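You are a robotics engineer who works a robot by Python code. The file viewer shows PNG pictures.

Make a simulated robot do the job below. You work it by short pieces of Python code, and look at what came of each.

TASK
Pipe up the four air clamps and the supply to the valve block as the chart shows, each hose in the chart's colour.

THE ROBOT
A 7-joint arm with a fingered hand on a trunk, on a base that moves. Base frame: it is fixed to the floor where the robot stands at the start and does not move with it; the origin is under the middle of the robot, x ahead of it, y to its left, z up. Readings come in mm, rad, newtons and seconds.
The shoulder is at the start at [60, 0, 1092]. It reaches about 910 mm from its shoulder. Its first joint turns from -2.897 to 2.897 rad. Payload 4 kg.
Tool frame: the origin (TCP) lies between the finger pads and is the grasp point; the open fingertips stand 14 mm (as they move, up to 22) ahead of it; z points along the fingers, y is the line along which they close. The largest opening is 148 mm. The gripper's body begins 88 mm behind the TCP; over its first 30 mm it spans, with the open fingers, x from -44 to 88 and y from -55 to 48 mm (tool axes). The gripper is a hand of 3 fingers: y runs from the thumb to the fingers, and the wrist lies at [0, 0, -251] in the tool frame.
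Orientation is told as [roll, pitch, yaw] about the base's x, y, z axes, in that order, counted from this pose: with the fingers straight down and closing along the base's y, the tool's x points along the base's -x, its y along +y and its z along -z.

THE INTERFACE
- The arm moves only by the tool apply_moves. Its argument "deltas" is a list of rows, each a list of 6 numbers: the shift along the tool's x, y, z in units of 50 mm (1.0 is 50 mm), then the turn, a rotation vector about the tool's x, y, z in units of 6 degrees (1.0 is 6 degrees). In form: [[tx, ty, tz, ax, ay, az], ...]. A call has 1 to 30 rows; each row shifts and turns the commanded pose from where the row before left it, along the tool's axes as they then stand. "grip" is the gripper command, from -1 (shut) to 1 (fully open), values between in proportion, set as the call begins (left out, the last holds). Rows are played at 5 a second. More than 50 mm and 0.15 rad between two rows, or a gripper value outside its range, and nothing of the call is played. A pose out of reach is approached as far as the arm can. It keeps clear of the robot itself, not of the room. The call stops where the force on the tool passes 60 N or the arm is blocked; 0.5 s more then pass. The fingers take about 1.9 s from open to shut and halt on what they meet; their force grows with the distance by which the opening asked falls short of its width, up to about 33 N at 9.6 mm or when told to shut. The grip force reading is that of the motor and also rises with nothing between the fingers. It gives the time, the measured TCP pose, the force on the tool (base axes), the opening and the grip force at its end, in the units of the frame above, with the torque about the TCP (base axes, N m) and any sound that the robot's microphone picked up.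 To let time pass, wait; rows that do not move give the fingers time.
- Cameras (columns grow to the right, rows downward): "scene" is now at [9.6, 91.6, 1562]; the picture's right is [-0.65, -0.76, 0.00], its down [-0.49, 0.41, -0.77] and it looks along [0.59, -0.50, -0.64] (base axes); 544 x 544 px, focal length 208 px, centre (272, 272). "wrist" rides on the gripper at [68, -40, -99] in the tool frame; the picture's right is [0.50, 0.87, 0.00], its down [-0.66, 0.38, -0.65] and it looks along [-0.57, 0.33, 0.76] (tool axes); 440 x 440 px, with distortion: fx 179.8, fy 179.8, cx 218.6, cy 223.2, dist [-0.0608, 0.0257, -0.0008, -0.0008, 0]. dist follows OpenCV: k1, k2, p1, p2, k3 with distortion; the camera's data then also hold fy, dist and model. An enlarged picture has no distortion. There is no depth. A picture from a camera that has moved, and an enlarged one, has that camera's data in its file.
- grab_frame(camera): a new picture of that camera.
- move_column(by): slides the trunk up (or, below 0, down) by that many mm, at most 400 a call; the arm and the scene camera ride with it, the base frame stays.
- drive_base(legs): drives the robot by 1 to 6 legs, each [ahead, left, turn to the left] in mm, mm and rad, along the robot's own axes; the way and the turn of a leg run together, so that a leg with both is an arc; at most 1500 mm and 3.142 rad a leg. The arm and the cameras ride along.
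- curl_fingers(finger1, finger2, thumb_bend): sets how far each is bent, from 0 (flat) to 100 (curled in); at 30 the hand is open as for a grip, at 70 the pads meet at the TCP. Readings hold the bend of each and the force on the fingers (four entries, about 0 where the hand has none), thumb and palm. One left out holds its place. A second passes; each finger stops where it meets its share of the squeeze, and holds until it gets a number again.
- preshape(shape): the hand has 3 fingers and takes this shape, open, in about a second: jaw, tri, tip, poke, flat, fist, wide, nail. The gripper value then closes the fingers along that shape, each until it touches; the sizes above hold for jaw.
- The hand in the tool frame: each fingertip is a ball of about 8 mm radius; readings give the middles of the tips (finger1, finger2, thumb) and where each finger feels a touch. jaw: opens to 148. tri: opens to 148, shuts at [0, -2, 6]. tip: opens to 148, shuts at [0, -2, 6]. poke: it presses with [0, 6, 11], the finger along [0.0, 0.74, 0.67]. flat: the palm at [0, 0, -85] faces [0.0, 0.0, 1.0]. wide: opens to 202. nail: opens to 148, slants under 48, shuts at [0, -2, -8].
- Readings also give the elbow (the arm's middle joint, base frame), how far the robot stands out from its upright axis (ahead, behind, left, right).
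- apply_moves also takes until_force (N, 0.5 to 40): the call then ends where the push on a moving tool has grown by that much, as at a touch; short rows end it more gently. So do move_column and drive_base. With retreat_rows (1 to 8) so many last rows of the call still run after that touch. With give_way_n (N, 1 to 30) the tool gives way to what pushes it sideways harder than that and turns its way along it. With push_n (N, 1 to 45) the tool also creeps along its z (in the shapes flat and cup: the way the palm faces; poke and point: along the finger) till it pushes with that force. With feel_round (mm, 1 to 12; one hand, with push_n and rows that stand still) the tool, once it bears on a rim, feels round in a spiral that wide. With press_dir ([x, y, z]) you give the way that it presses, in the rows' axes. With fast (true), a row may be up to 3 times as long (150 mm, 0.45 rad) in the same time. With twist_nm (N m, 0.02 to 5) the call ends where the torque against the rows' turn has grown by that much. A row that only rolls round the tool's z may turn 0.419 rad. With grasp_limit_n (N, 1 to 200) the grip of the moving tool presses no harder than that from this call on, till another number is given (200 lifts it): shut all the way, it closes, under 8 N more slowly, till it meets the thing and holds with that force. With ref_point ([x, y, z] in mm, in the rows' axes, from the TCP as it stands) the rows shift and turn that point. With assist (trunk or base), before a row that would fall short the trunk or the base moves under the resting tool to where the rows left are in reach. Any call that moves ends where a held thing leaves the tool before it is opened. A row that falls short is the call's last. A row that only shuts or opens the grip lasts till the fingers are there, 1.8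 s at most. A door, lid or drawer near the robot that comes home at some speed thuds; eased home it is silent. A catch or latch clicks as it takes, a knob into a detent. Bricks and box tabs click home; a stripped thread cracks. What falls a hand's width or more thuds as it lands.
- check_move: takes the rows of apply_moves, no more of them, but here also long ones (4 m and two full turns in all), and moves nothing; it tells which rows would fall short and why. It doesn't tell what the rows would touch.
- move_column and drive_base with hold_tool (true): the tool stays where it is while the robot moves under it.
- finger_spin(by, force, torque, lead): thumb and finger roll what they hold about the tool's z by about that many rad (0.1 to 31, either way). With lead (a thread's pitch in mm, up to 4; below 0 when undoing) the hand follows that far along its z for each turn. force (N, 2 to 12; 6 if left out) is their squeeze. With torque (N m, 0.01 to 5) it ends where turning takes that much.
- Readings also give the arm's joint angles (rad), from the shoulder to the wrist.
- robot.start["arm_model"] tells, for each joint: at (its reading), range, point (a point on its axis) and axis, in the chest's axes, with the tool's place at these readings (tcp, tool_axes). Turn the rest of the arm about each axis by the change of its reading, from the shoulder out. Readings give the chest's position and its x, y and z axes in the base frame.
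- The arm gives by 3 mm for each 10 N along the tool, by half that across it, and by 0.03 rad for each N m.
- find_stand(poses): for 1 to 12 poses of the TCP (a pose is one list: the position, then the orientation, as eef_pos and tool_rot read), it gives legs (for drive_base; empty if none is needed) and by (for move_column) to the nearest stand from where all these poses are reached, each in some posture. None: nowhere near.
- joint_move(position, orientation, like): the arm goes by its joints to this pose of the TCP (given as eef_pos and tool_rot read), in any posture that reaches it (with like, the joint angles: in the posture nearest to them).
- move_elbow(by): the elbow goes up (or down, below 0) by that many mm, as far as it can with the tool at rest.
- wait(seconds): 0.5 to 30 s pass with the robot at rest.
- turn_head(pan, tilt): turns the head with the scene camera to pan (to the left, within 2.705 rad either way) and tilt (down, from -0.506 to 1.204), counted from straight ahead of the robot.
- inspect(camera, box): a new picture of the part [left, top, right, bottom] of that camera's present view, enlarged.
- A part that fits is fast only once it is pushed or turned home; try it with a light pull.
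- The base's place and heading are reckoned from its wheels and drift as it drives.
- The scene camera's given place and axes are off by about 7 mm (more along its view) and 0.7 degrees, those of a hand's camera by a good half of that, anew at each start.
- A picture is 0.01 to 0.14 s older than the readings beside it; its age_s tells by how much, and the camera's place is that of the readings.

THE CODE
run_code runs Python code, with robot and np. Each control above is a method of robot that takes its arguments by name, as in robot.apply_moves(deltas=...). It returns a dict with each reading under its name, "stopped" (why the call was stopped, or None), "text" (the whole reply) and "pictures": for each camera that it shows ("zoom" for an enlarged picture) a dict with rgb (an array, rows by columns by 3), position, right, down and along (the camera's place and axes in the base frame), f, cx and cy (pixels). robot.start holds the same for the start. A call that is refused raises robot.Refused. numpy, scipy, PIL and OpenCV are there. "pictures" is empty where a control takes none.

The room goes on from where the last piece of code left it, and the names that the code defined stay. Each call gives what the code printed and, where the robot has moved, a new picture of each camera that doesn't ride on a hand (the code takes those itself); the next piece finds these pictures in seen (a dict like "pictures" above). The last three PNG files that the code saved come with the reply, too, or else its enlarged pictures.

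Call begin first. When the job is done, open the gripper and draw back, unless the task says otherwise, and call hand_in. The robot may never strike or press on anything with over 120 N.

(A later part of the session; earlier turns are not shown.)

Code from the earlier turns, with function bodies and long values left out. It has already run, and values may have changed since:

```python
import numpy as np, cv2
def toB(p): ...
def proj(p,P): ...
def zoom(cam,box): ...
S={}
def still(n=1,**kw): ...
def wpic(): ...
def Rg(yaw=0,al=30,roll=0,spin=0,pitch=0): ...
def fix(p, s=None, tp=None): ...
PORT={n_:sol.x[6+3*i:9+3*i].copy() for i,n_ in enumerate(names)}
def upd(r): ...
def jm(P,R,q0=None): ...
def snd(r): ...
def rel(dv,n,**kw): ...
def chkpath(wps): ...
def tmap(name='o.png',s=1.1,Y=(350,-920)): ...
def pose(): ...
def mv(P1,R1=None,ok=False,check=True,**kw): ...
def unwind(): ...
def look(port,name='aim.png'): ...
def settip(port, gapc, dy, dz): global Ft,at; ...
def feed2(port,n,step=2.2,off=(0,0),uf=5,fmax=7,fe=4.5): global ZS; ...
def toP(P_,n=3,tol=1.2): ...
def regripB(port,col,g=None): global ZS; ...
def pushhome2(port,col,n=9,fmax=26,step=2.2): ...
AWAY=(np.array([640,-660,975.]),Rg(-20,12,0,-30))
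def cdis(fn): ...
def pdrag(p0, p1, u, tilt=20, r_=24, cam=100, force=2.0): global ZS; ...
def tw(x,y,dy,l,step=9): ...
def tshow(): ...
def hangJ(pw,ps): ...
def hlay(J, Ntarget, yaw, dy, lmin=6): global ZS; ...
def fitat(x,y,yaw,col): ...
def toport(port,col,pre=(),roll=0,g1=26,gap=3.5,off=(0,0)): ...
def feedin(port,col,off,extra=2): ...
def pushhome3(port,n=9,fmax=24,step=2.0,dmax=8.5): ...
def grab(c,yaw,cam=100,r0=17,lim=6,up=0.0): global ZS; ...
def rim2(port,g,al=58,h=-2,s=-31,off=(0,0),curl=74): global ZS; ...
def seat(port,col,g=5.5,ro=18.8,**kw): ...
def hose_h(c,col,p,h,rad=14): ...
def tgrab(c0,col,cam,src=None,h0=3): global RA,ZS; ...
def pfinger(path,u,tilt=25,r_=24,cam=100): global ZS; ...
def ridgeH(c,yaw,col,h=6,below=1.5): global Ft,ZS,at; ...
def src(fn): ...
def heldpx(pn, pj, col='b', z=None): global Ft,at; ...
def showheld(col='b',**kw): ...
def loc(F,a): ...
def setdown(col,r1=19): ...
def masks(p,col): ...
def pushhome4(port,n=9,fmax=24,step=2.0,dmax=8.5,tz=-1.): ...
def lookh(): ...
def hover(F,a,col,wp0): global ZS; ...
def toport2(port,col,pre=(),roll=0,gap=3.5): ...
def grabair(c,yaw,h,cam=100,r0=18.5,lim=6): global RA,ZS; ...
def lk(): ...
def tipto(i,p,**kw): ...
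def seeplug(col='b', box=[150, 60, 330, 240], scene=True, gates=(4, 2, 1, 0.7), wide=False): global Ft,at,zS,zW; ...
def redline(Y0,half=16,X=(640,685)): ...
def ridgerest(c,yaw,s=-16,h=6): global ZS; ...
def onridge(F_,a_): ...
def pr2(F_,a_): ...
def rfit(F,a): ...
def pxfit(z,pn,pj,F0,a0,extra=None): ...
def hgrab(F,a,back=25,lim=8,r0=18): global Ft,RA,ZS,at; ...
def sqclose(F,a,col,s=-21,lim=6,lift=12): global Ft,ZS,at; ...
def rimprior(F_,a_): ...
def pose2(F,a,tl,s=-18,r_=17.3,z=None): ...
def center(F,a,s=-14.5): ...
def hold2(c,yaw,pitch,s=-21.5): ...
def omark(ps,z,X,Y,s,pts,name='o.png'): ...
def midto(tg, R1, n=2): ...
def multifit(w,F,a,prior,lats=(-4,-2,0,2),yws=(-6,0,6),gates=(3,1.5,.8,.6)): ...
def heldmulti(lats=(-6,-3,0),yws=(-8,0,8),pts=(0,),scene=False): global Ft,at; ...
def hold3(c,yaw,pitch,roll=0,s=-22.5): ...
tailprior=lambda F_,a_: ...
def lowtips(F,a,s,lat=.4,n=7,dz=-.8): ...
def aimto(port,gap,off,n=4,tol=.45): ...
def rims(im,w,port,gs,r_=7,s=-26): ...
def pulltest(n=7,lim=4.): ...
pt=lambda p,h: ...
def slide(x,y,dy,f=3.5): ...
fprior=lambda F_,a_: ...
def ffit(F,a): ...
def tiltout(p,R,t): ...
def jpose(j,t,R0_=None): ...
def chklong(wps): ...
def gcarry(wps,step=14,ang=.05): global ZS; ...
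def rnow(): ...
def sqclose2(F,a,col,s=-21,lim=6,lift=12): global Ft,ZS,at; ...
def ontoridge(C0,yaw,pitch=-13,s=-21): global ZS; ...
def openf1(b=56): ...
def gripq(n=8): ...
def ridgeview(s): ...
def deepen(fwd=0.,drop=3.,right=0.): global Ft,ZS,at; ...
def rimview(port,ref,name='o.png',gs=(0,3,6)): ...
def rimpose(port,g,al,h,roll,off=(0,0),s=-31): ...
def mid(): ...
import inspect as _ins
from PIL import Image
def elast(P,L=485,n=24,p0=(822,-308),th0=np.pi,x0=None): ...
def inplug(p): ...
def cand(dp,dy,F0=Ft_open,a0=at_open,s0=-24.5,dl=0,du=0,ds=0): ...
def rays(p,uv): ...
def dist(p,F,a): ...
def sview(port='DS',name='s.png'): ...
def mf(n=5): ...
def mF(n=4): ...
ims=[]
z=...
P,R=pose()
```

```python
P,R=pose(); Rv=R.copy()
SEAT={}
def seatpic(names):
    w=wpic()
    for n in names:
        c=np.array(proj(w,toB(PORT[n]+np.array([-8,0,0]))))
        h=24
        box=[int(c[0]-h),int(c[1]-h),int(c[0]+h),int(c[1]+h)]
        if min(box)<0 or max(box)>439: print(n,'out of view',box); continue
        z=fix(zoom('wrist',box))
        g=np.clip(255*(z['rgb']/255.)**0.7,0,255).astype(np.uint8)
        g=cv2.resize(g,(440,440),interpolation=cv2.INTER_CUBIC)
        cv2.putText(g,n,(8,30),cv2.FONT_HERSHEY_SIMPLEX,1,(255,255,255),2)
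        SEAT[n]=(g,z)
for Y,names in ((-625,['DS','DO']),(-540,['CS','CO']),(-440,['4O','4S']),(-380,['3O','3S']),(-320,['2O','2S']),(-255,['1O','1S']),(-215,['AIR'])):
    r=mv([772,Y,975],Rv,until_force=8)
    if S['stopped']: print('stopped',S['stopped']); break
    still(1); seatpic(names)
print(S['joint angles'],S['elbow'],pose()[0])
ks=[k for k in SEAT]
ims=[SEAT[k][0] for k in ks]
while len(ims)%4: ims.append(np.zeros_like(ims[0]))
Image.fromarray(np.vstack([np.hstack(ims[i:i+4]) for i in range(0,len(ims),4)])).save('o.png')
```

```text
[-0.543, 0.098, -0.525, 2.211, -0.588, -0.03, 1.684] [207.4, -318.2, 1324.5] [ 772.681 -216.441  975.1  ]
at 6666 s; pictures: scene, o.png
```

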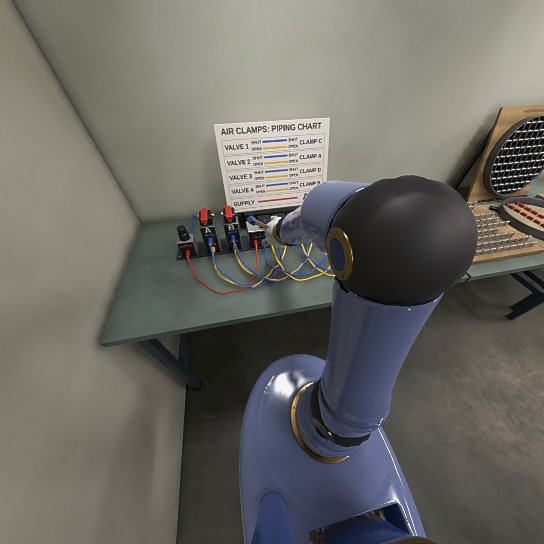

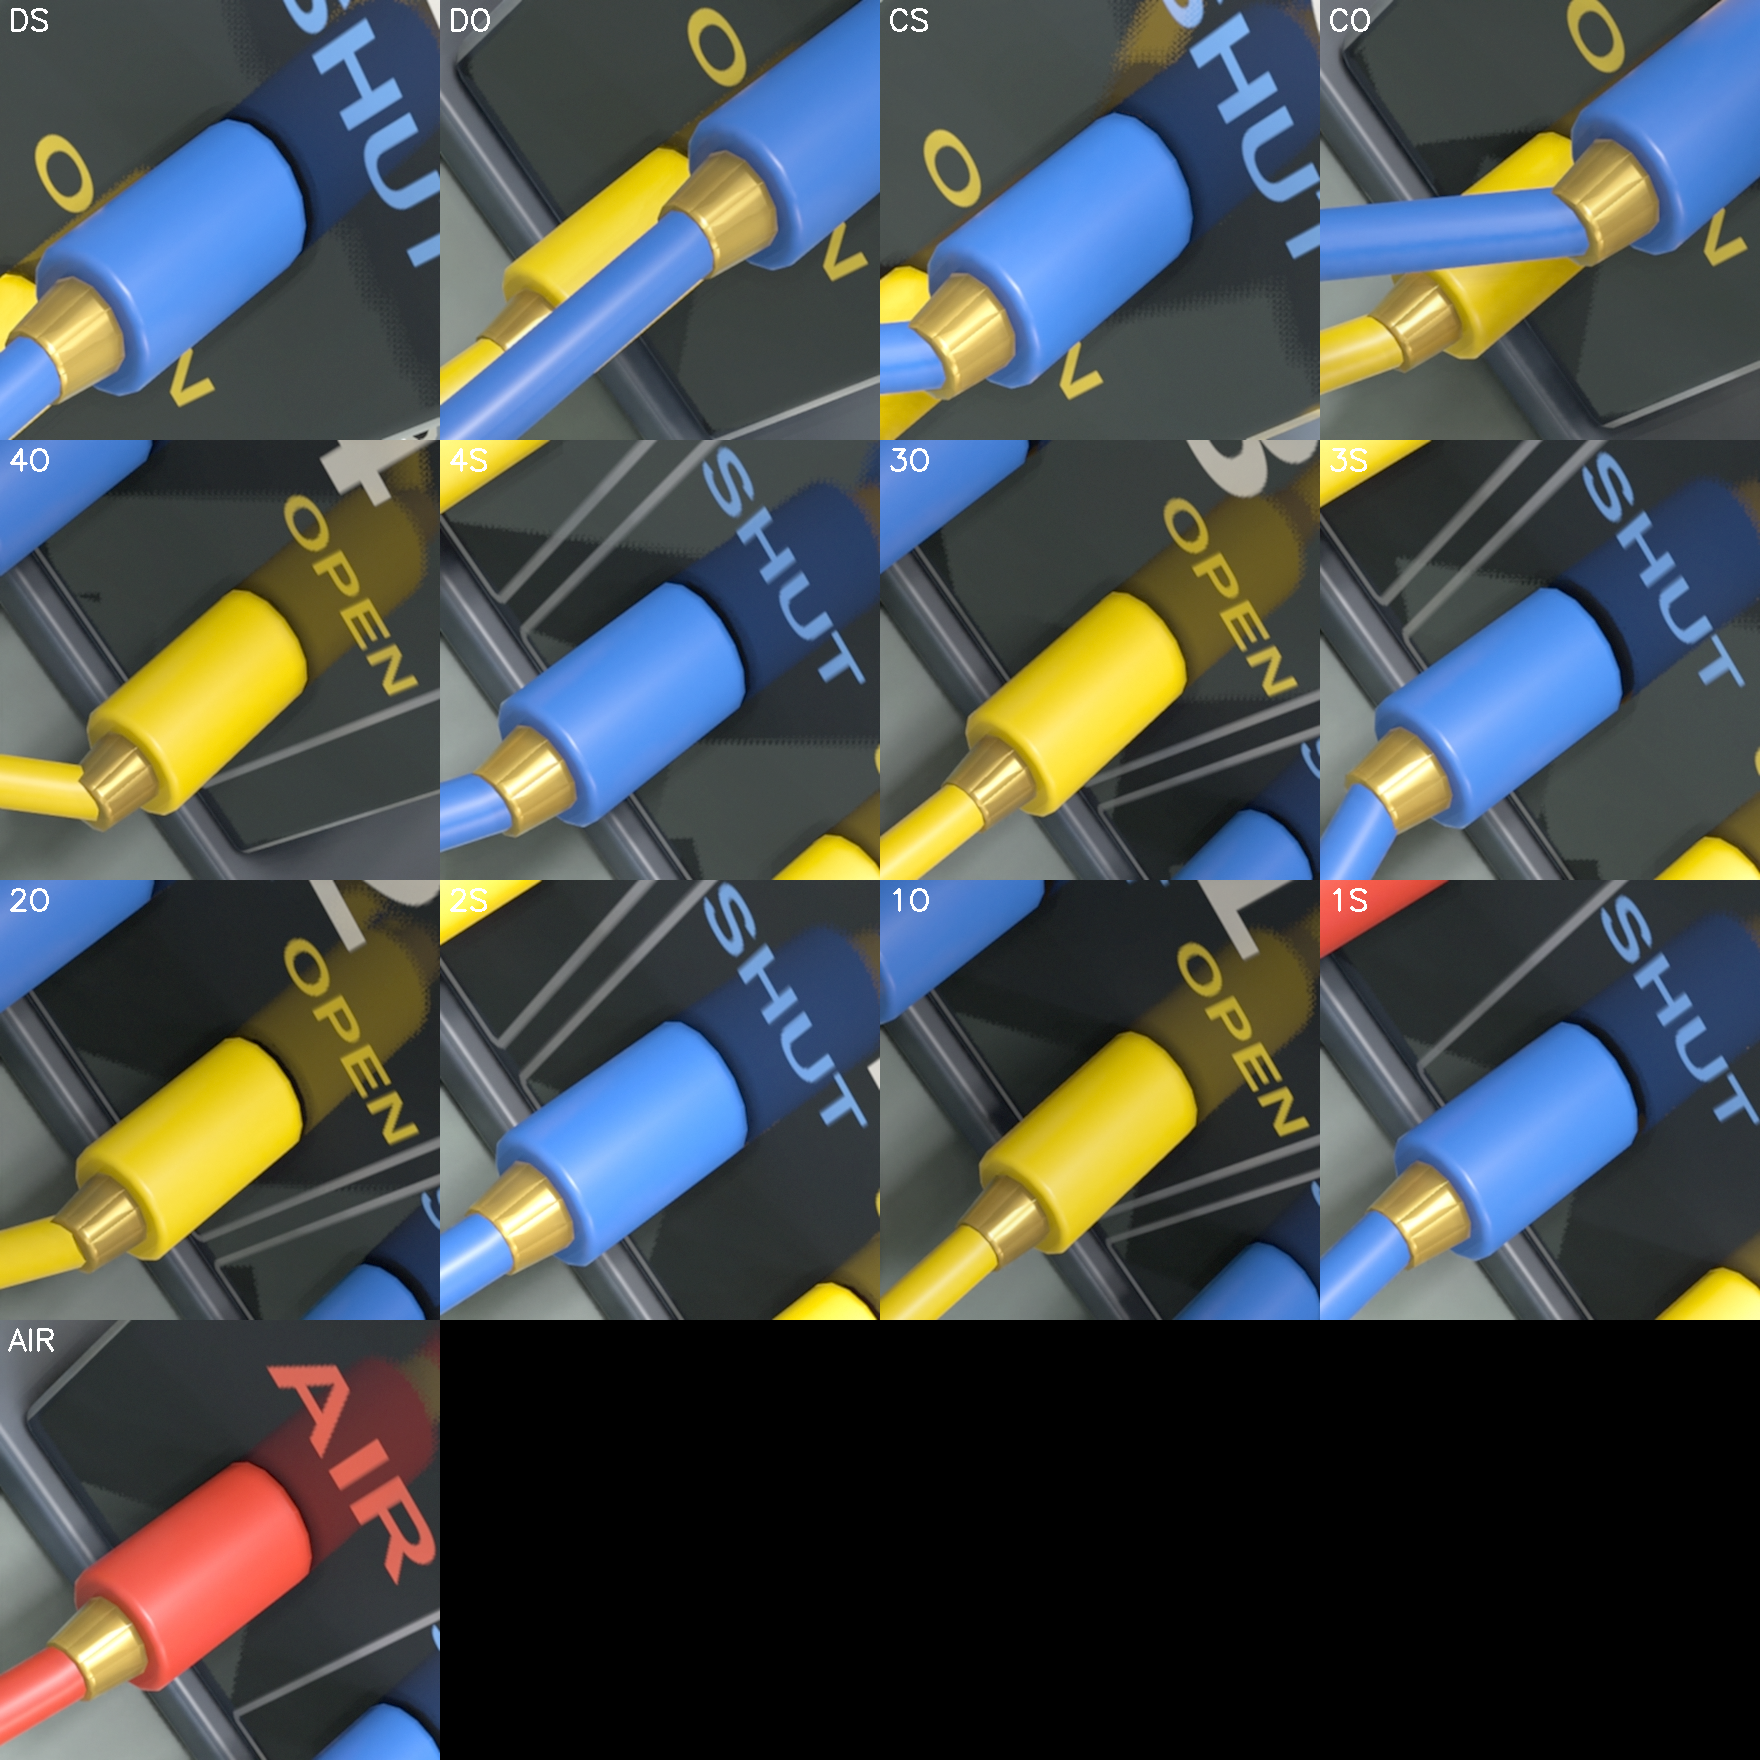

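```python
SEAT={}
print([(n,PORT[n].round().tolist()) for n in ('BS','AS','SUP')])
for Y,names in ((-130,['BS']),(-85,['BO']),(-45,['AS']),(0,['AO']),(55,['SUP'])):
    t=chkpath([((772,Y,975),Rv)])
    if not t.startswith('every'): print(t); break
    r=mv([772,Y,975],Rv,until_force=8)
    if S['stopped']: print('stopped',S['stopped']); break
    still(1); seatpic(names); print(Y,S['joint angles'],S['elbow'])
ims=[SEAT[k][0] for k in SEAT]
while len(ims)%3: ims.append(np.zeros_like(ims[0]))
Image.fromarray(np.vstack([np.hstack(ims[i:i+3]) for i in range(0,len(ims),3)])).save('o.png')
```

```text
[('BS', [859.0, -73.0, 923.0]), ('AS', [859.0, 12.0, 923.0]), ('SUP', [858.0, 107.0, 878.0])]
-130 [-1.311, 0.264, -1.127, 2.175, -0.326, -0.003, 1.677] [230.7, -245.7, 1315.6]
-85 [-1.414, 0.335, -1.145, 2.108, -0.262, 0.072, 1.723] [235.0, -220.3, 1303.8]
-45 [-1.454, 0.407, -1.126, 2.047, -0.211, 0.117, 1.763] [242.1, -196.2, 1296.2]
0 [-1.491, 0.485, -1.098, 1.962, -0.159, 0.182, 1.803] [247.8, -172.6, 1281.1]
55 [-1.518, 0.585, -1.072, 1.834, -0.105, 0.279, 1.857] [258.0, -143.7, 1264.8]
at 6680 s; pictures: scene, o.png
```

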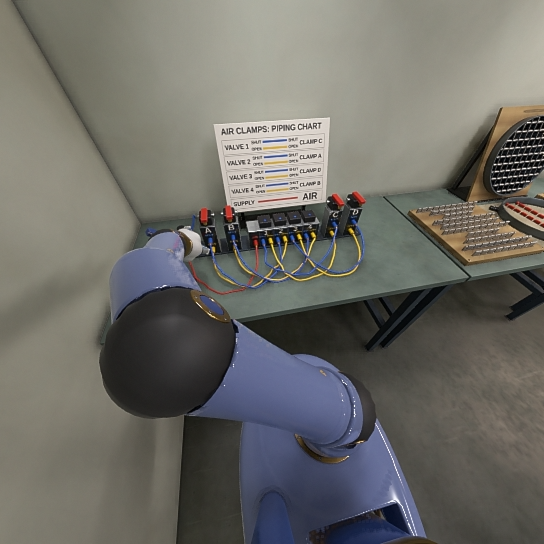

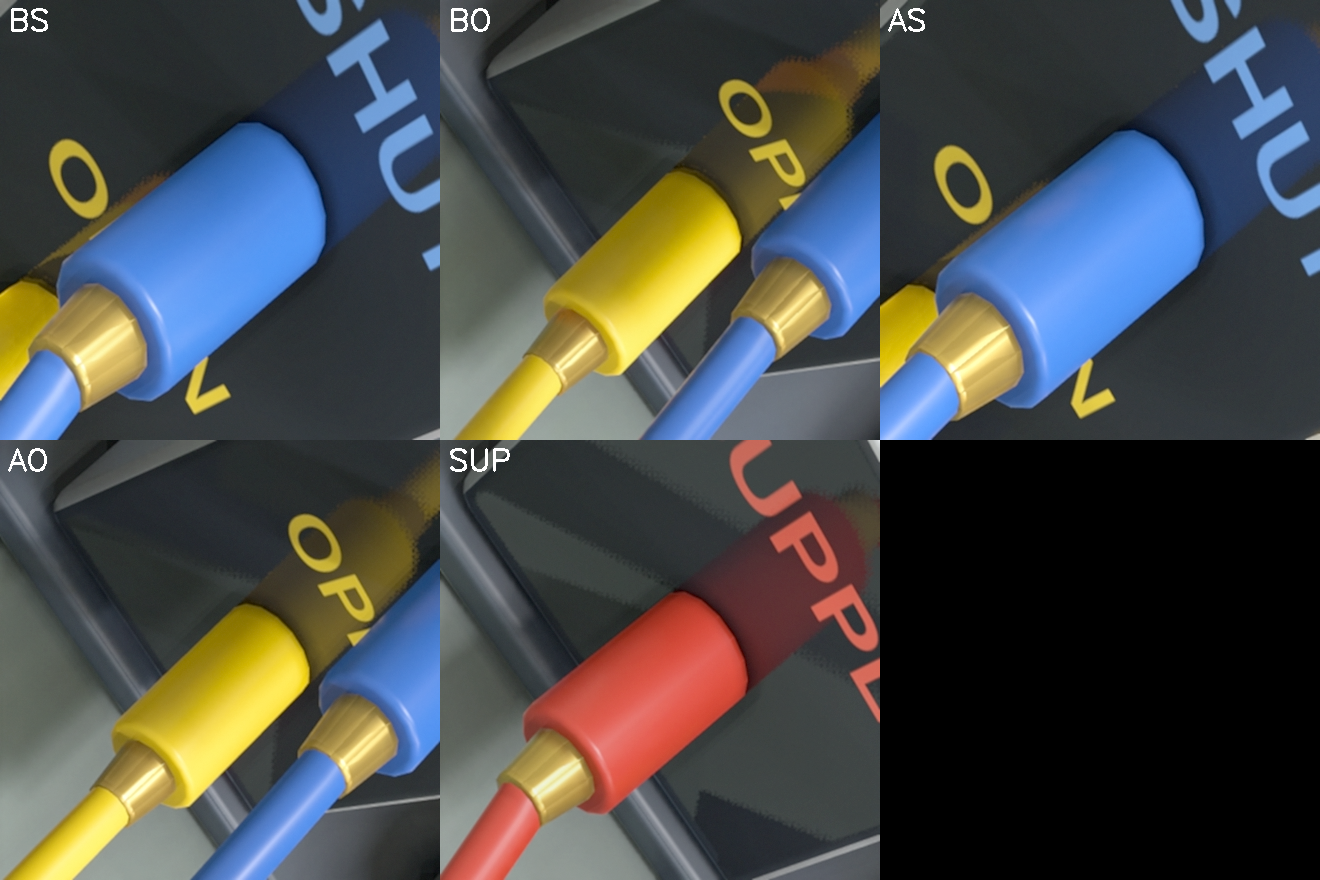

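```python
SEAT={}
for Y,names in ((-150,[]),(-350,[]),(-490,['CO']),(-578,['DO'])):
    t=chkpath([((765,Y,980),Rv)])
    if not t.startswith('every'): print(t); break
    r=mv([765,Y,980],Rv,until_force=8)
    if S['stopped']: print('stopped',S['stopped']); break
    still(1); seatpic(names); print(Y,S['joint angles'],S['elbow'])
ims=[SEAT[k][0] for k in SEAT]
if ims: Image.fromarray(np.hstack(ims)).save('o.png')
print(chkpath([((680,-600,1020),Rv)])); print(chkpath([((680,-600,1020),Rv),AWAY]))
```

```text
-150 [-1.358, 0.199, -1.208, 2.206, -0.279, 0.005, 1.564] [212.5, -263.3, 1317.9]
-350 [0.042, 0.126, -0.337, 2.162, -1.604, -0.311, 2.433] [208.0, -352.9, 1321.8]
-490 [0.274, 0.325, -0.475, 1.913, -1.756, -0.658, 2.454] [237.0, -407.1, 1300.4]
-578 [0.433, 0.503, -0.52, 1.667, -1.792, -0.853, 2.477] [257.7, -462.0, 1271.7]
every row is in reach
would fall short: row 3 (row 3: joint 7 at its end (1 is at the shoulder); short by 4.0 mm and 0.035 rad; another posture of the arm reaches the last pose; with assist the robot looks for a place from which the rows are in reach)
at 6708 s; pictures: scene, o.png
```

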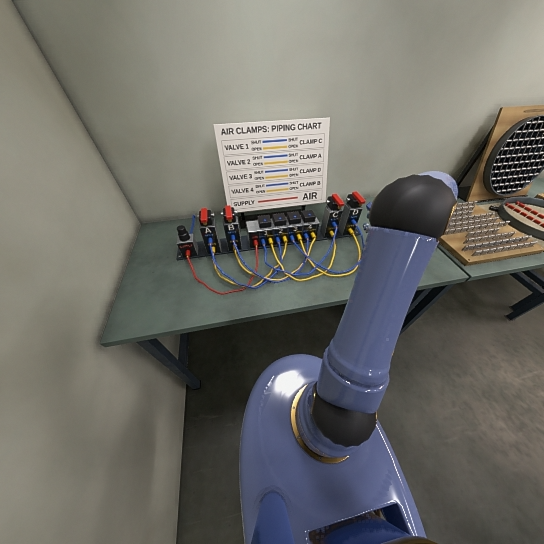

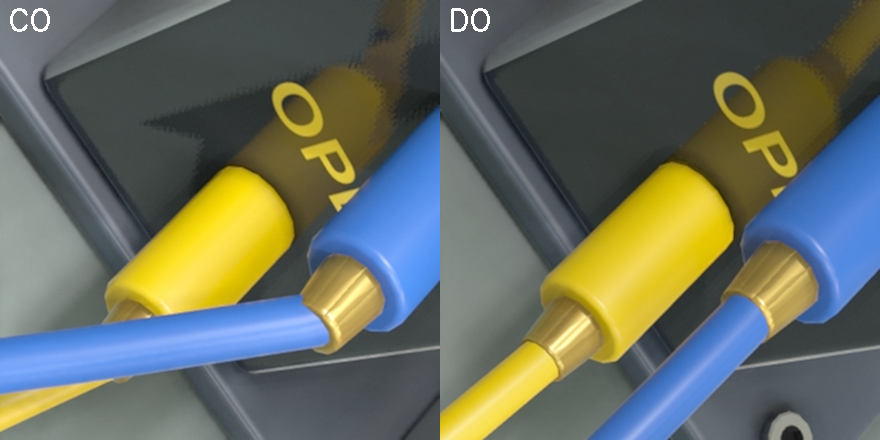

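```python
for tg in ((590,-680,1070),(620,-660,1060),(660,-640,1040)):
    t=chkpath([((680,-600,1020),Rv),(tg,Rv)]); print(tg,t)
    if t.startswith('every'): break
mv([680,-600,1020],Rv,until_force=8); print(S['stopped'])
mv(list(tg),Rv,until_force=8); print(S['stopped'],pose()[0])
still(2,grip=1,grasp_limit_n=200)
r=robot.wait(seconds=5); upd(r); print(S['force'],S['gripper_width'],snd(r))
z=zoom('scene',(165,150,385,370))
Image.fromarray(z['rgb']).resize((1300,1300),Image.BICUBIC).save('s.png')
```

```text
(590, -680, 1070) every row is in reach
None
None [ 587.911 -679.073 1071.   ]
[0.3, 0.2, 0.4] 147.2 []
at 6725 s; pictures: scene, s.png
```

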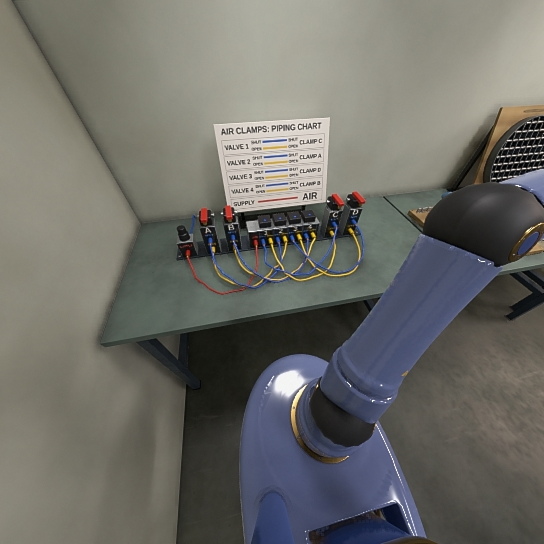

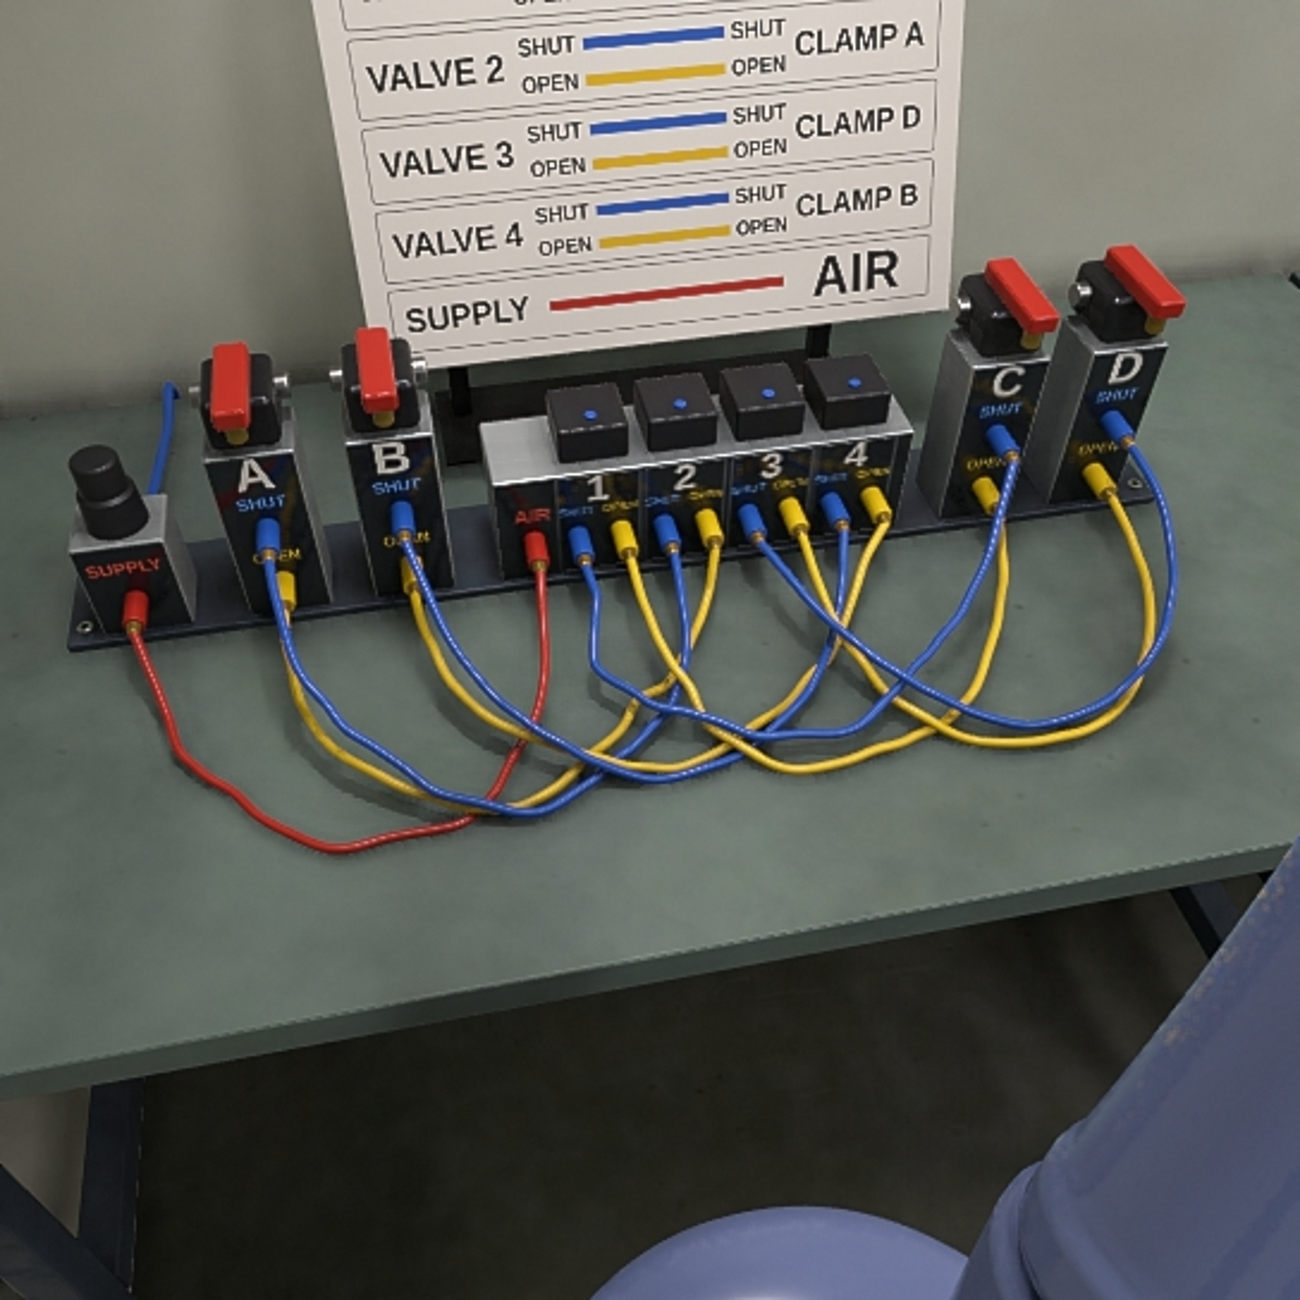

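Request:
hand_in()

```text
Handed in.
```

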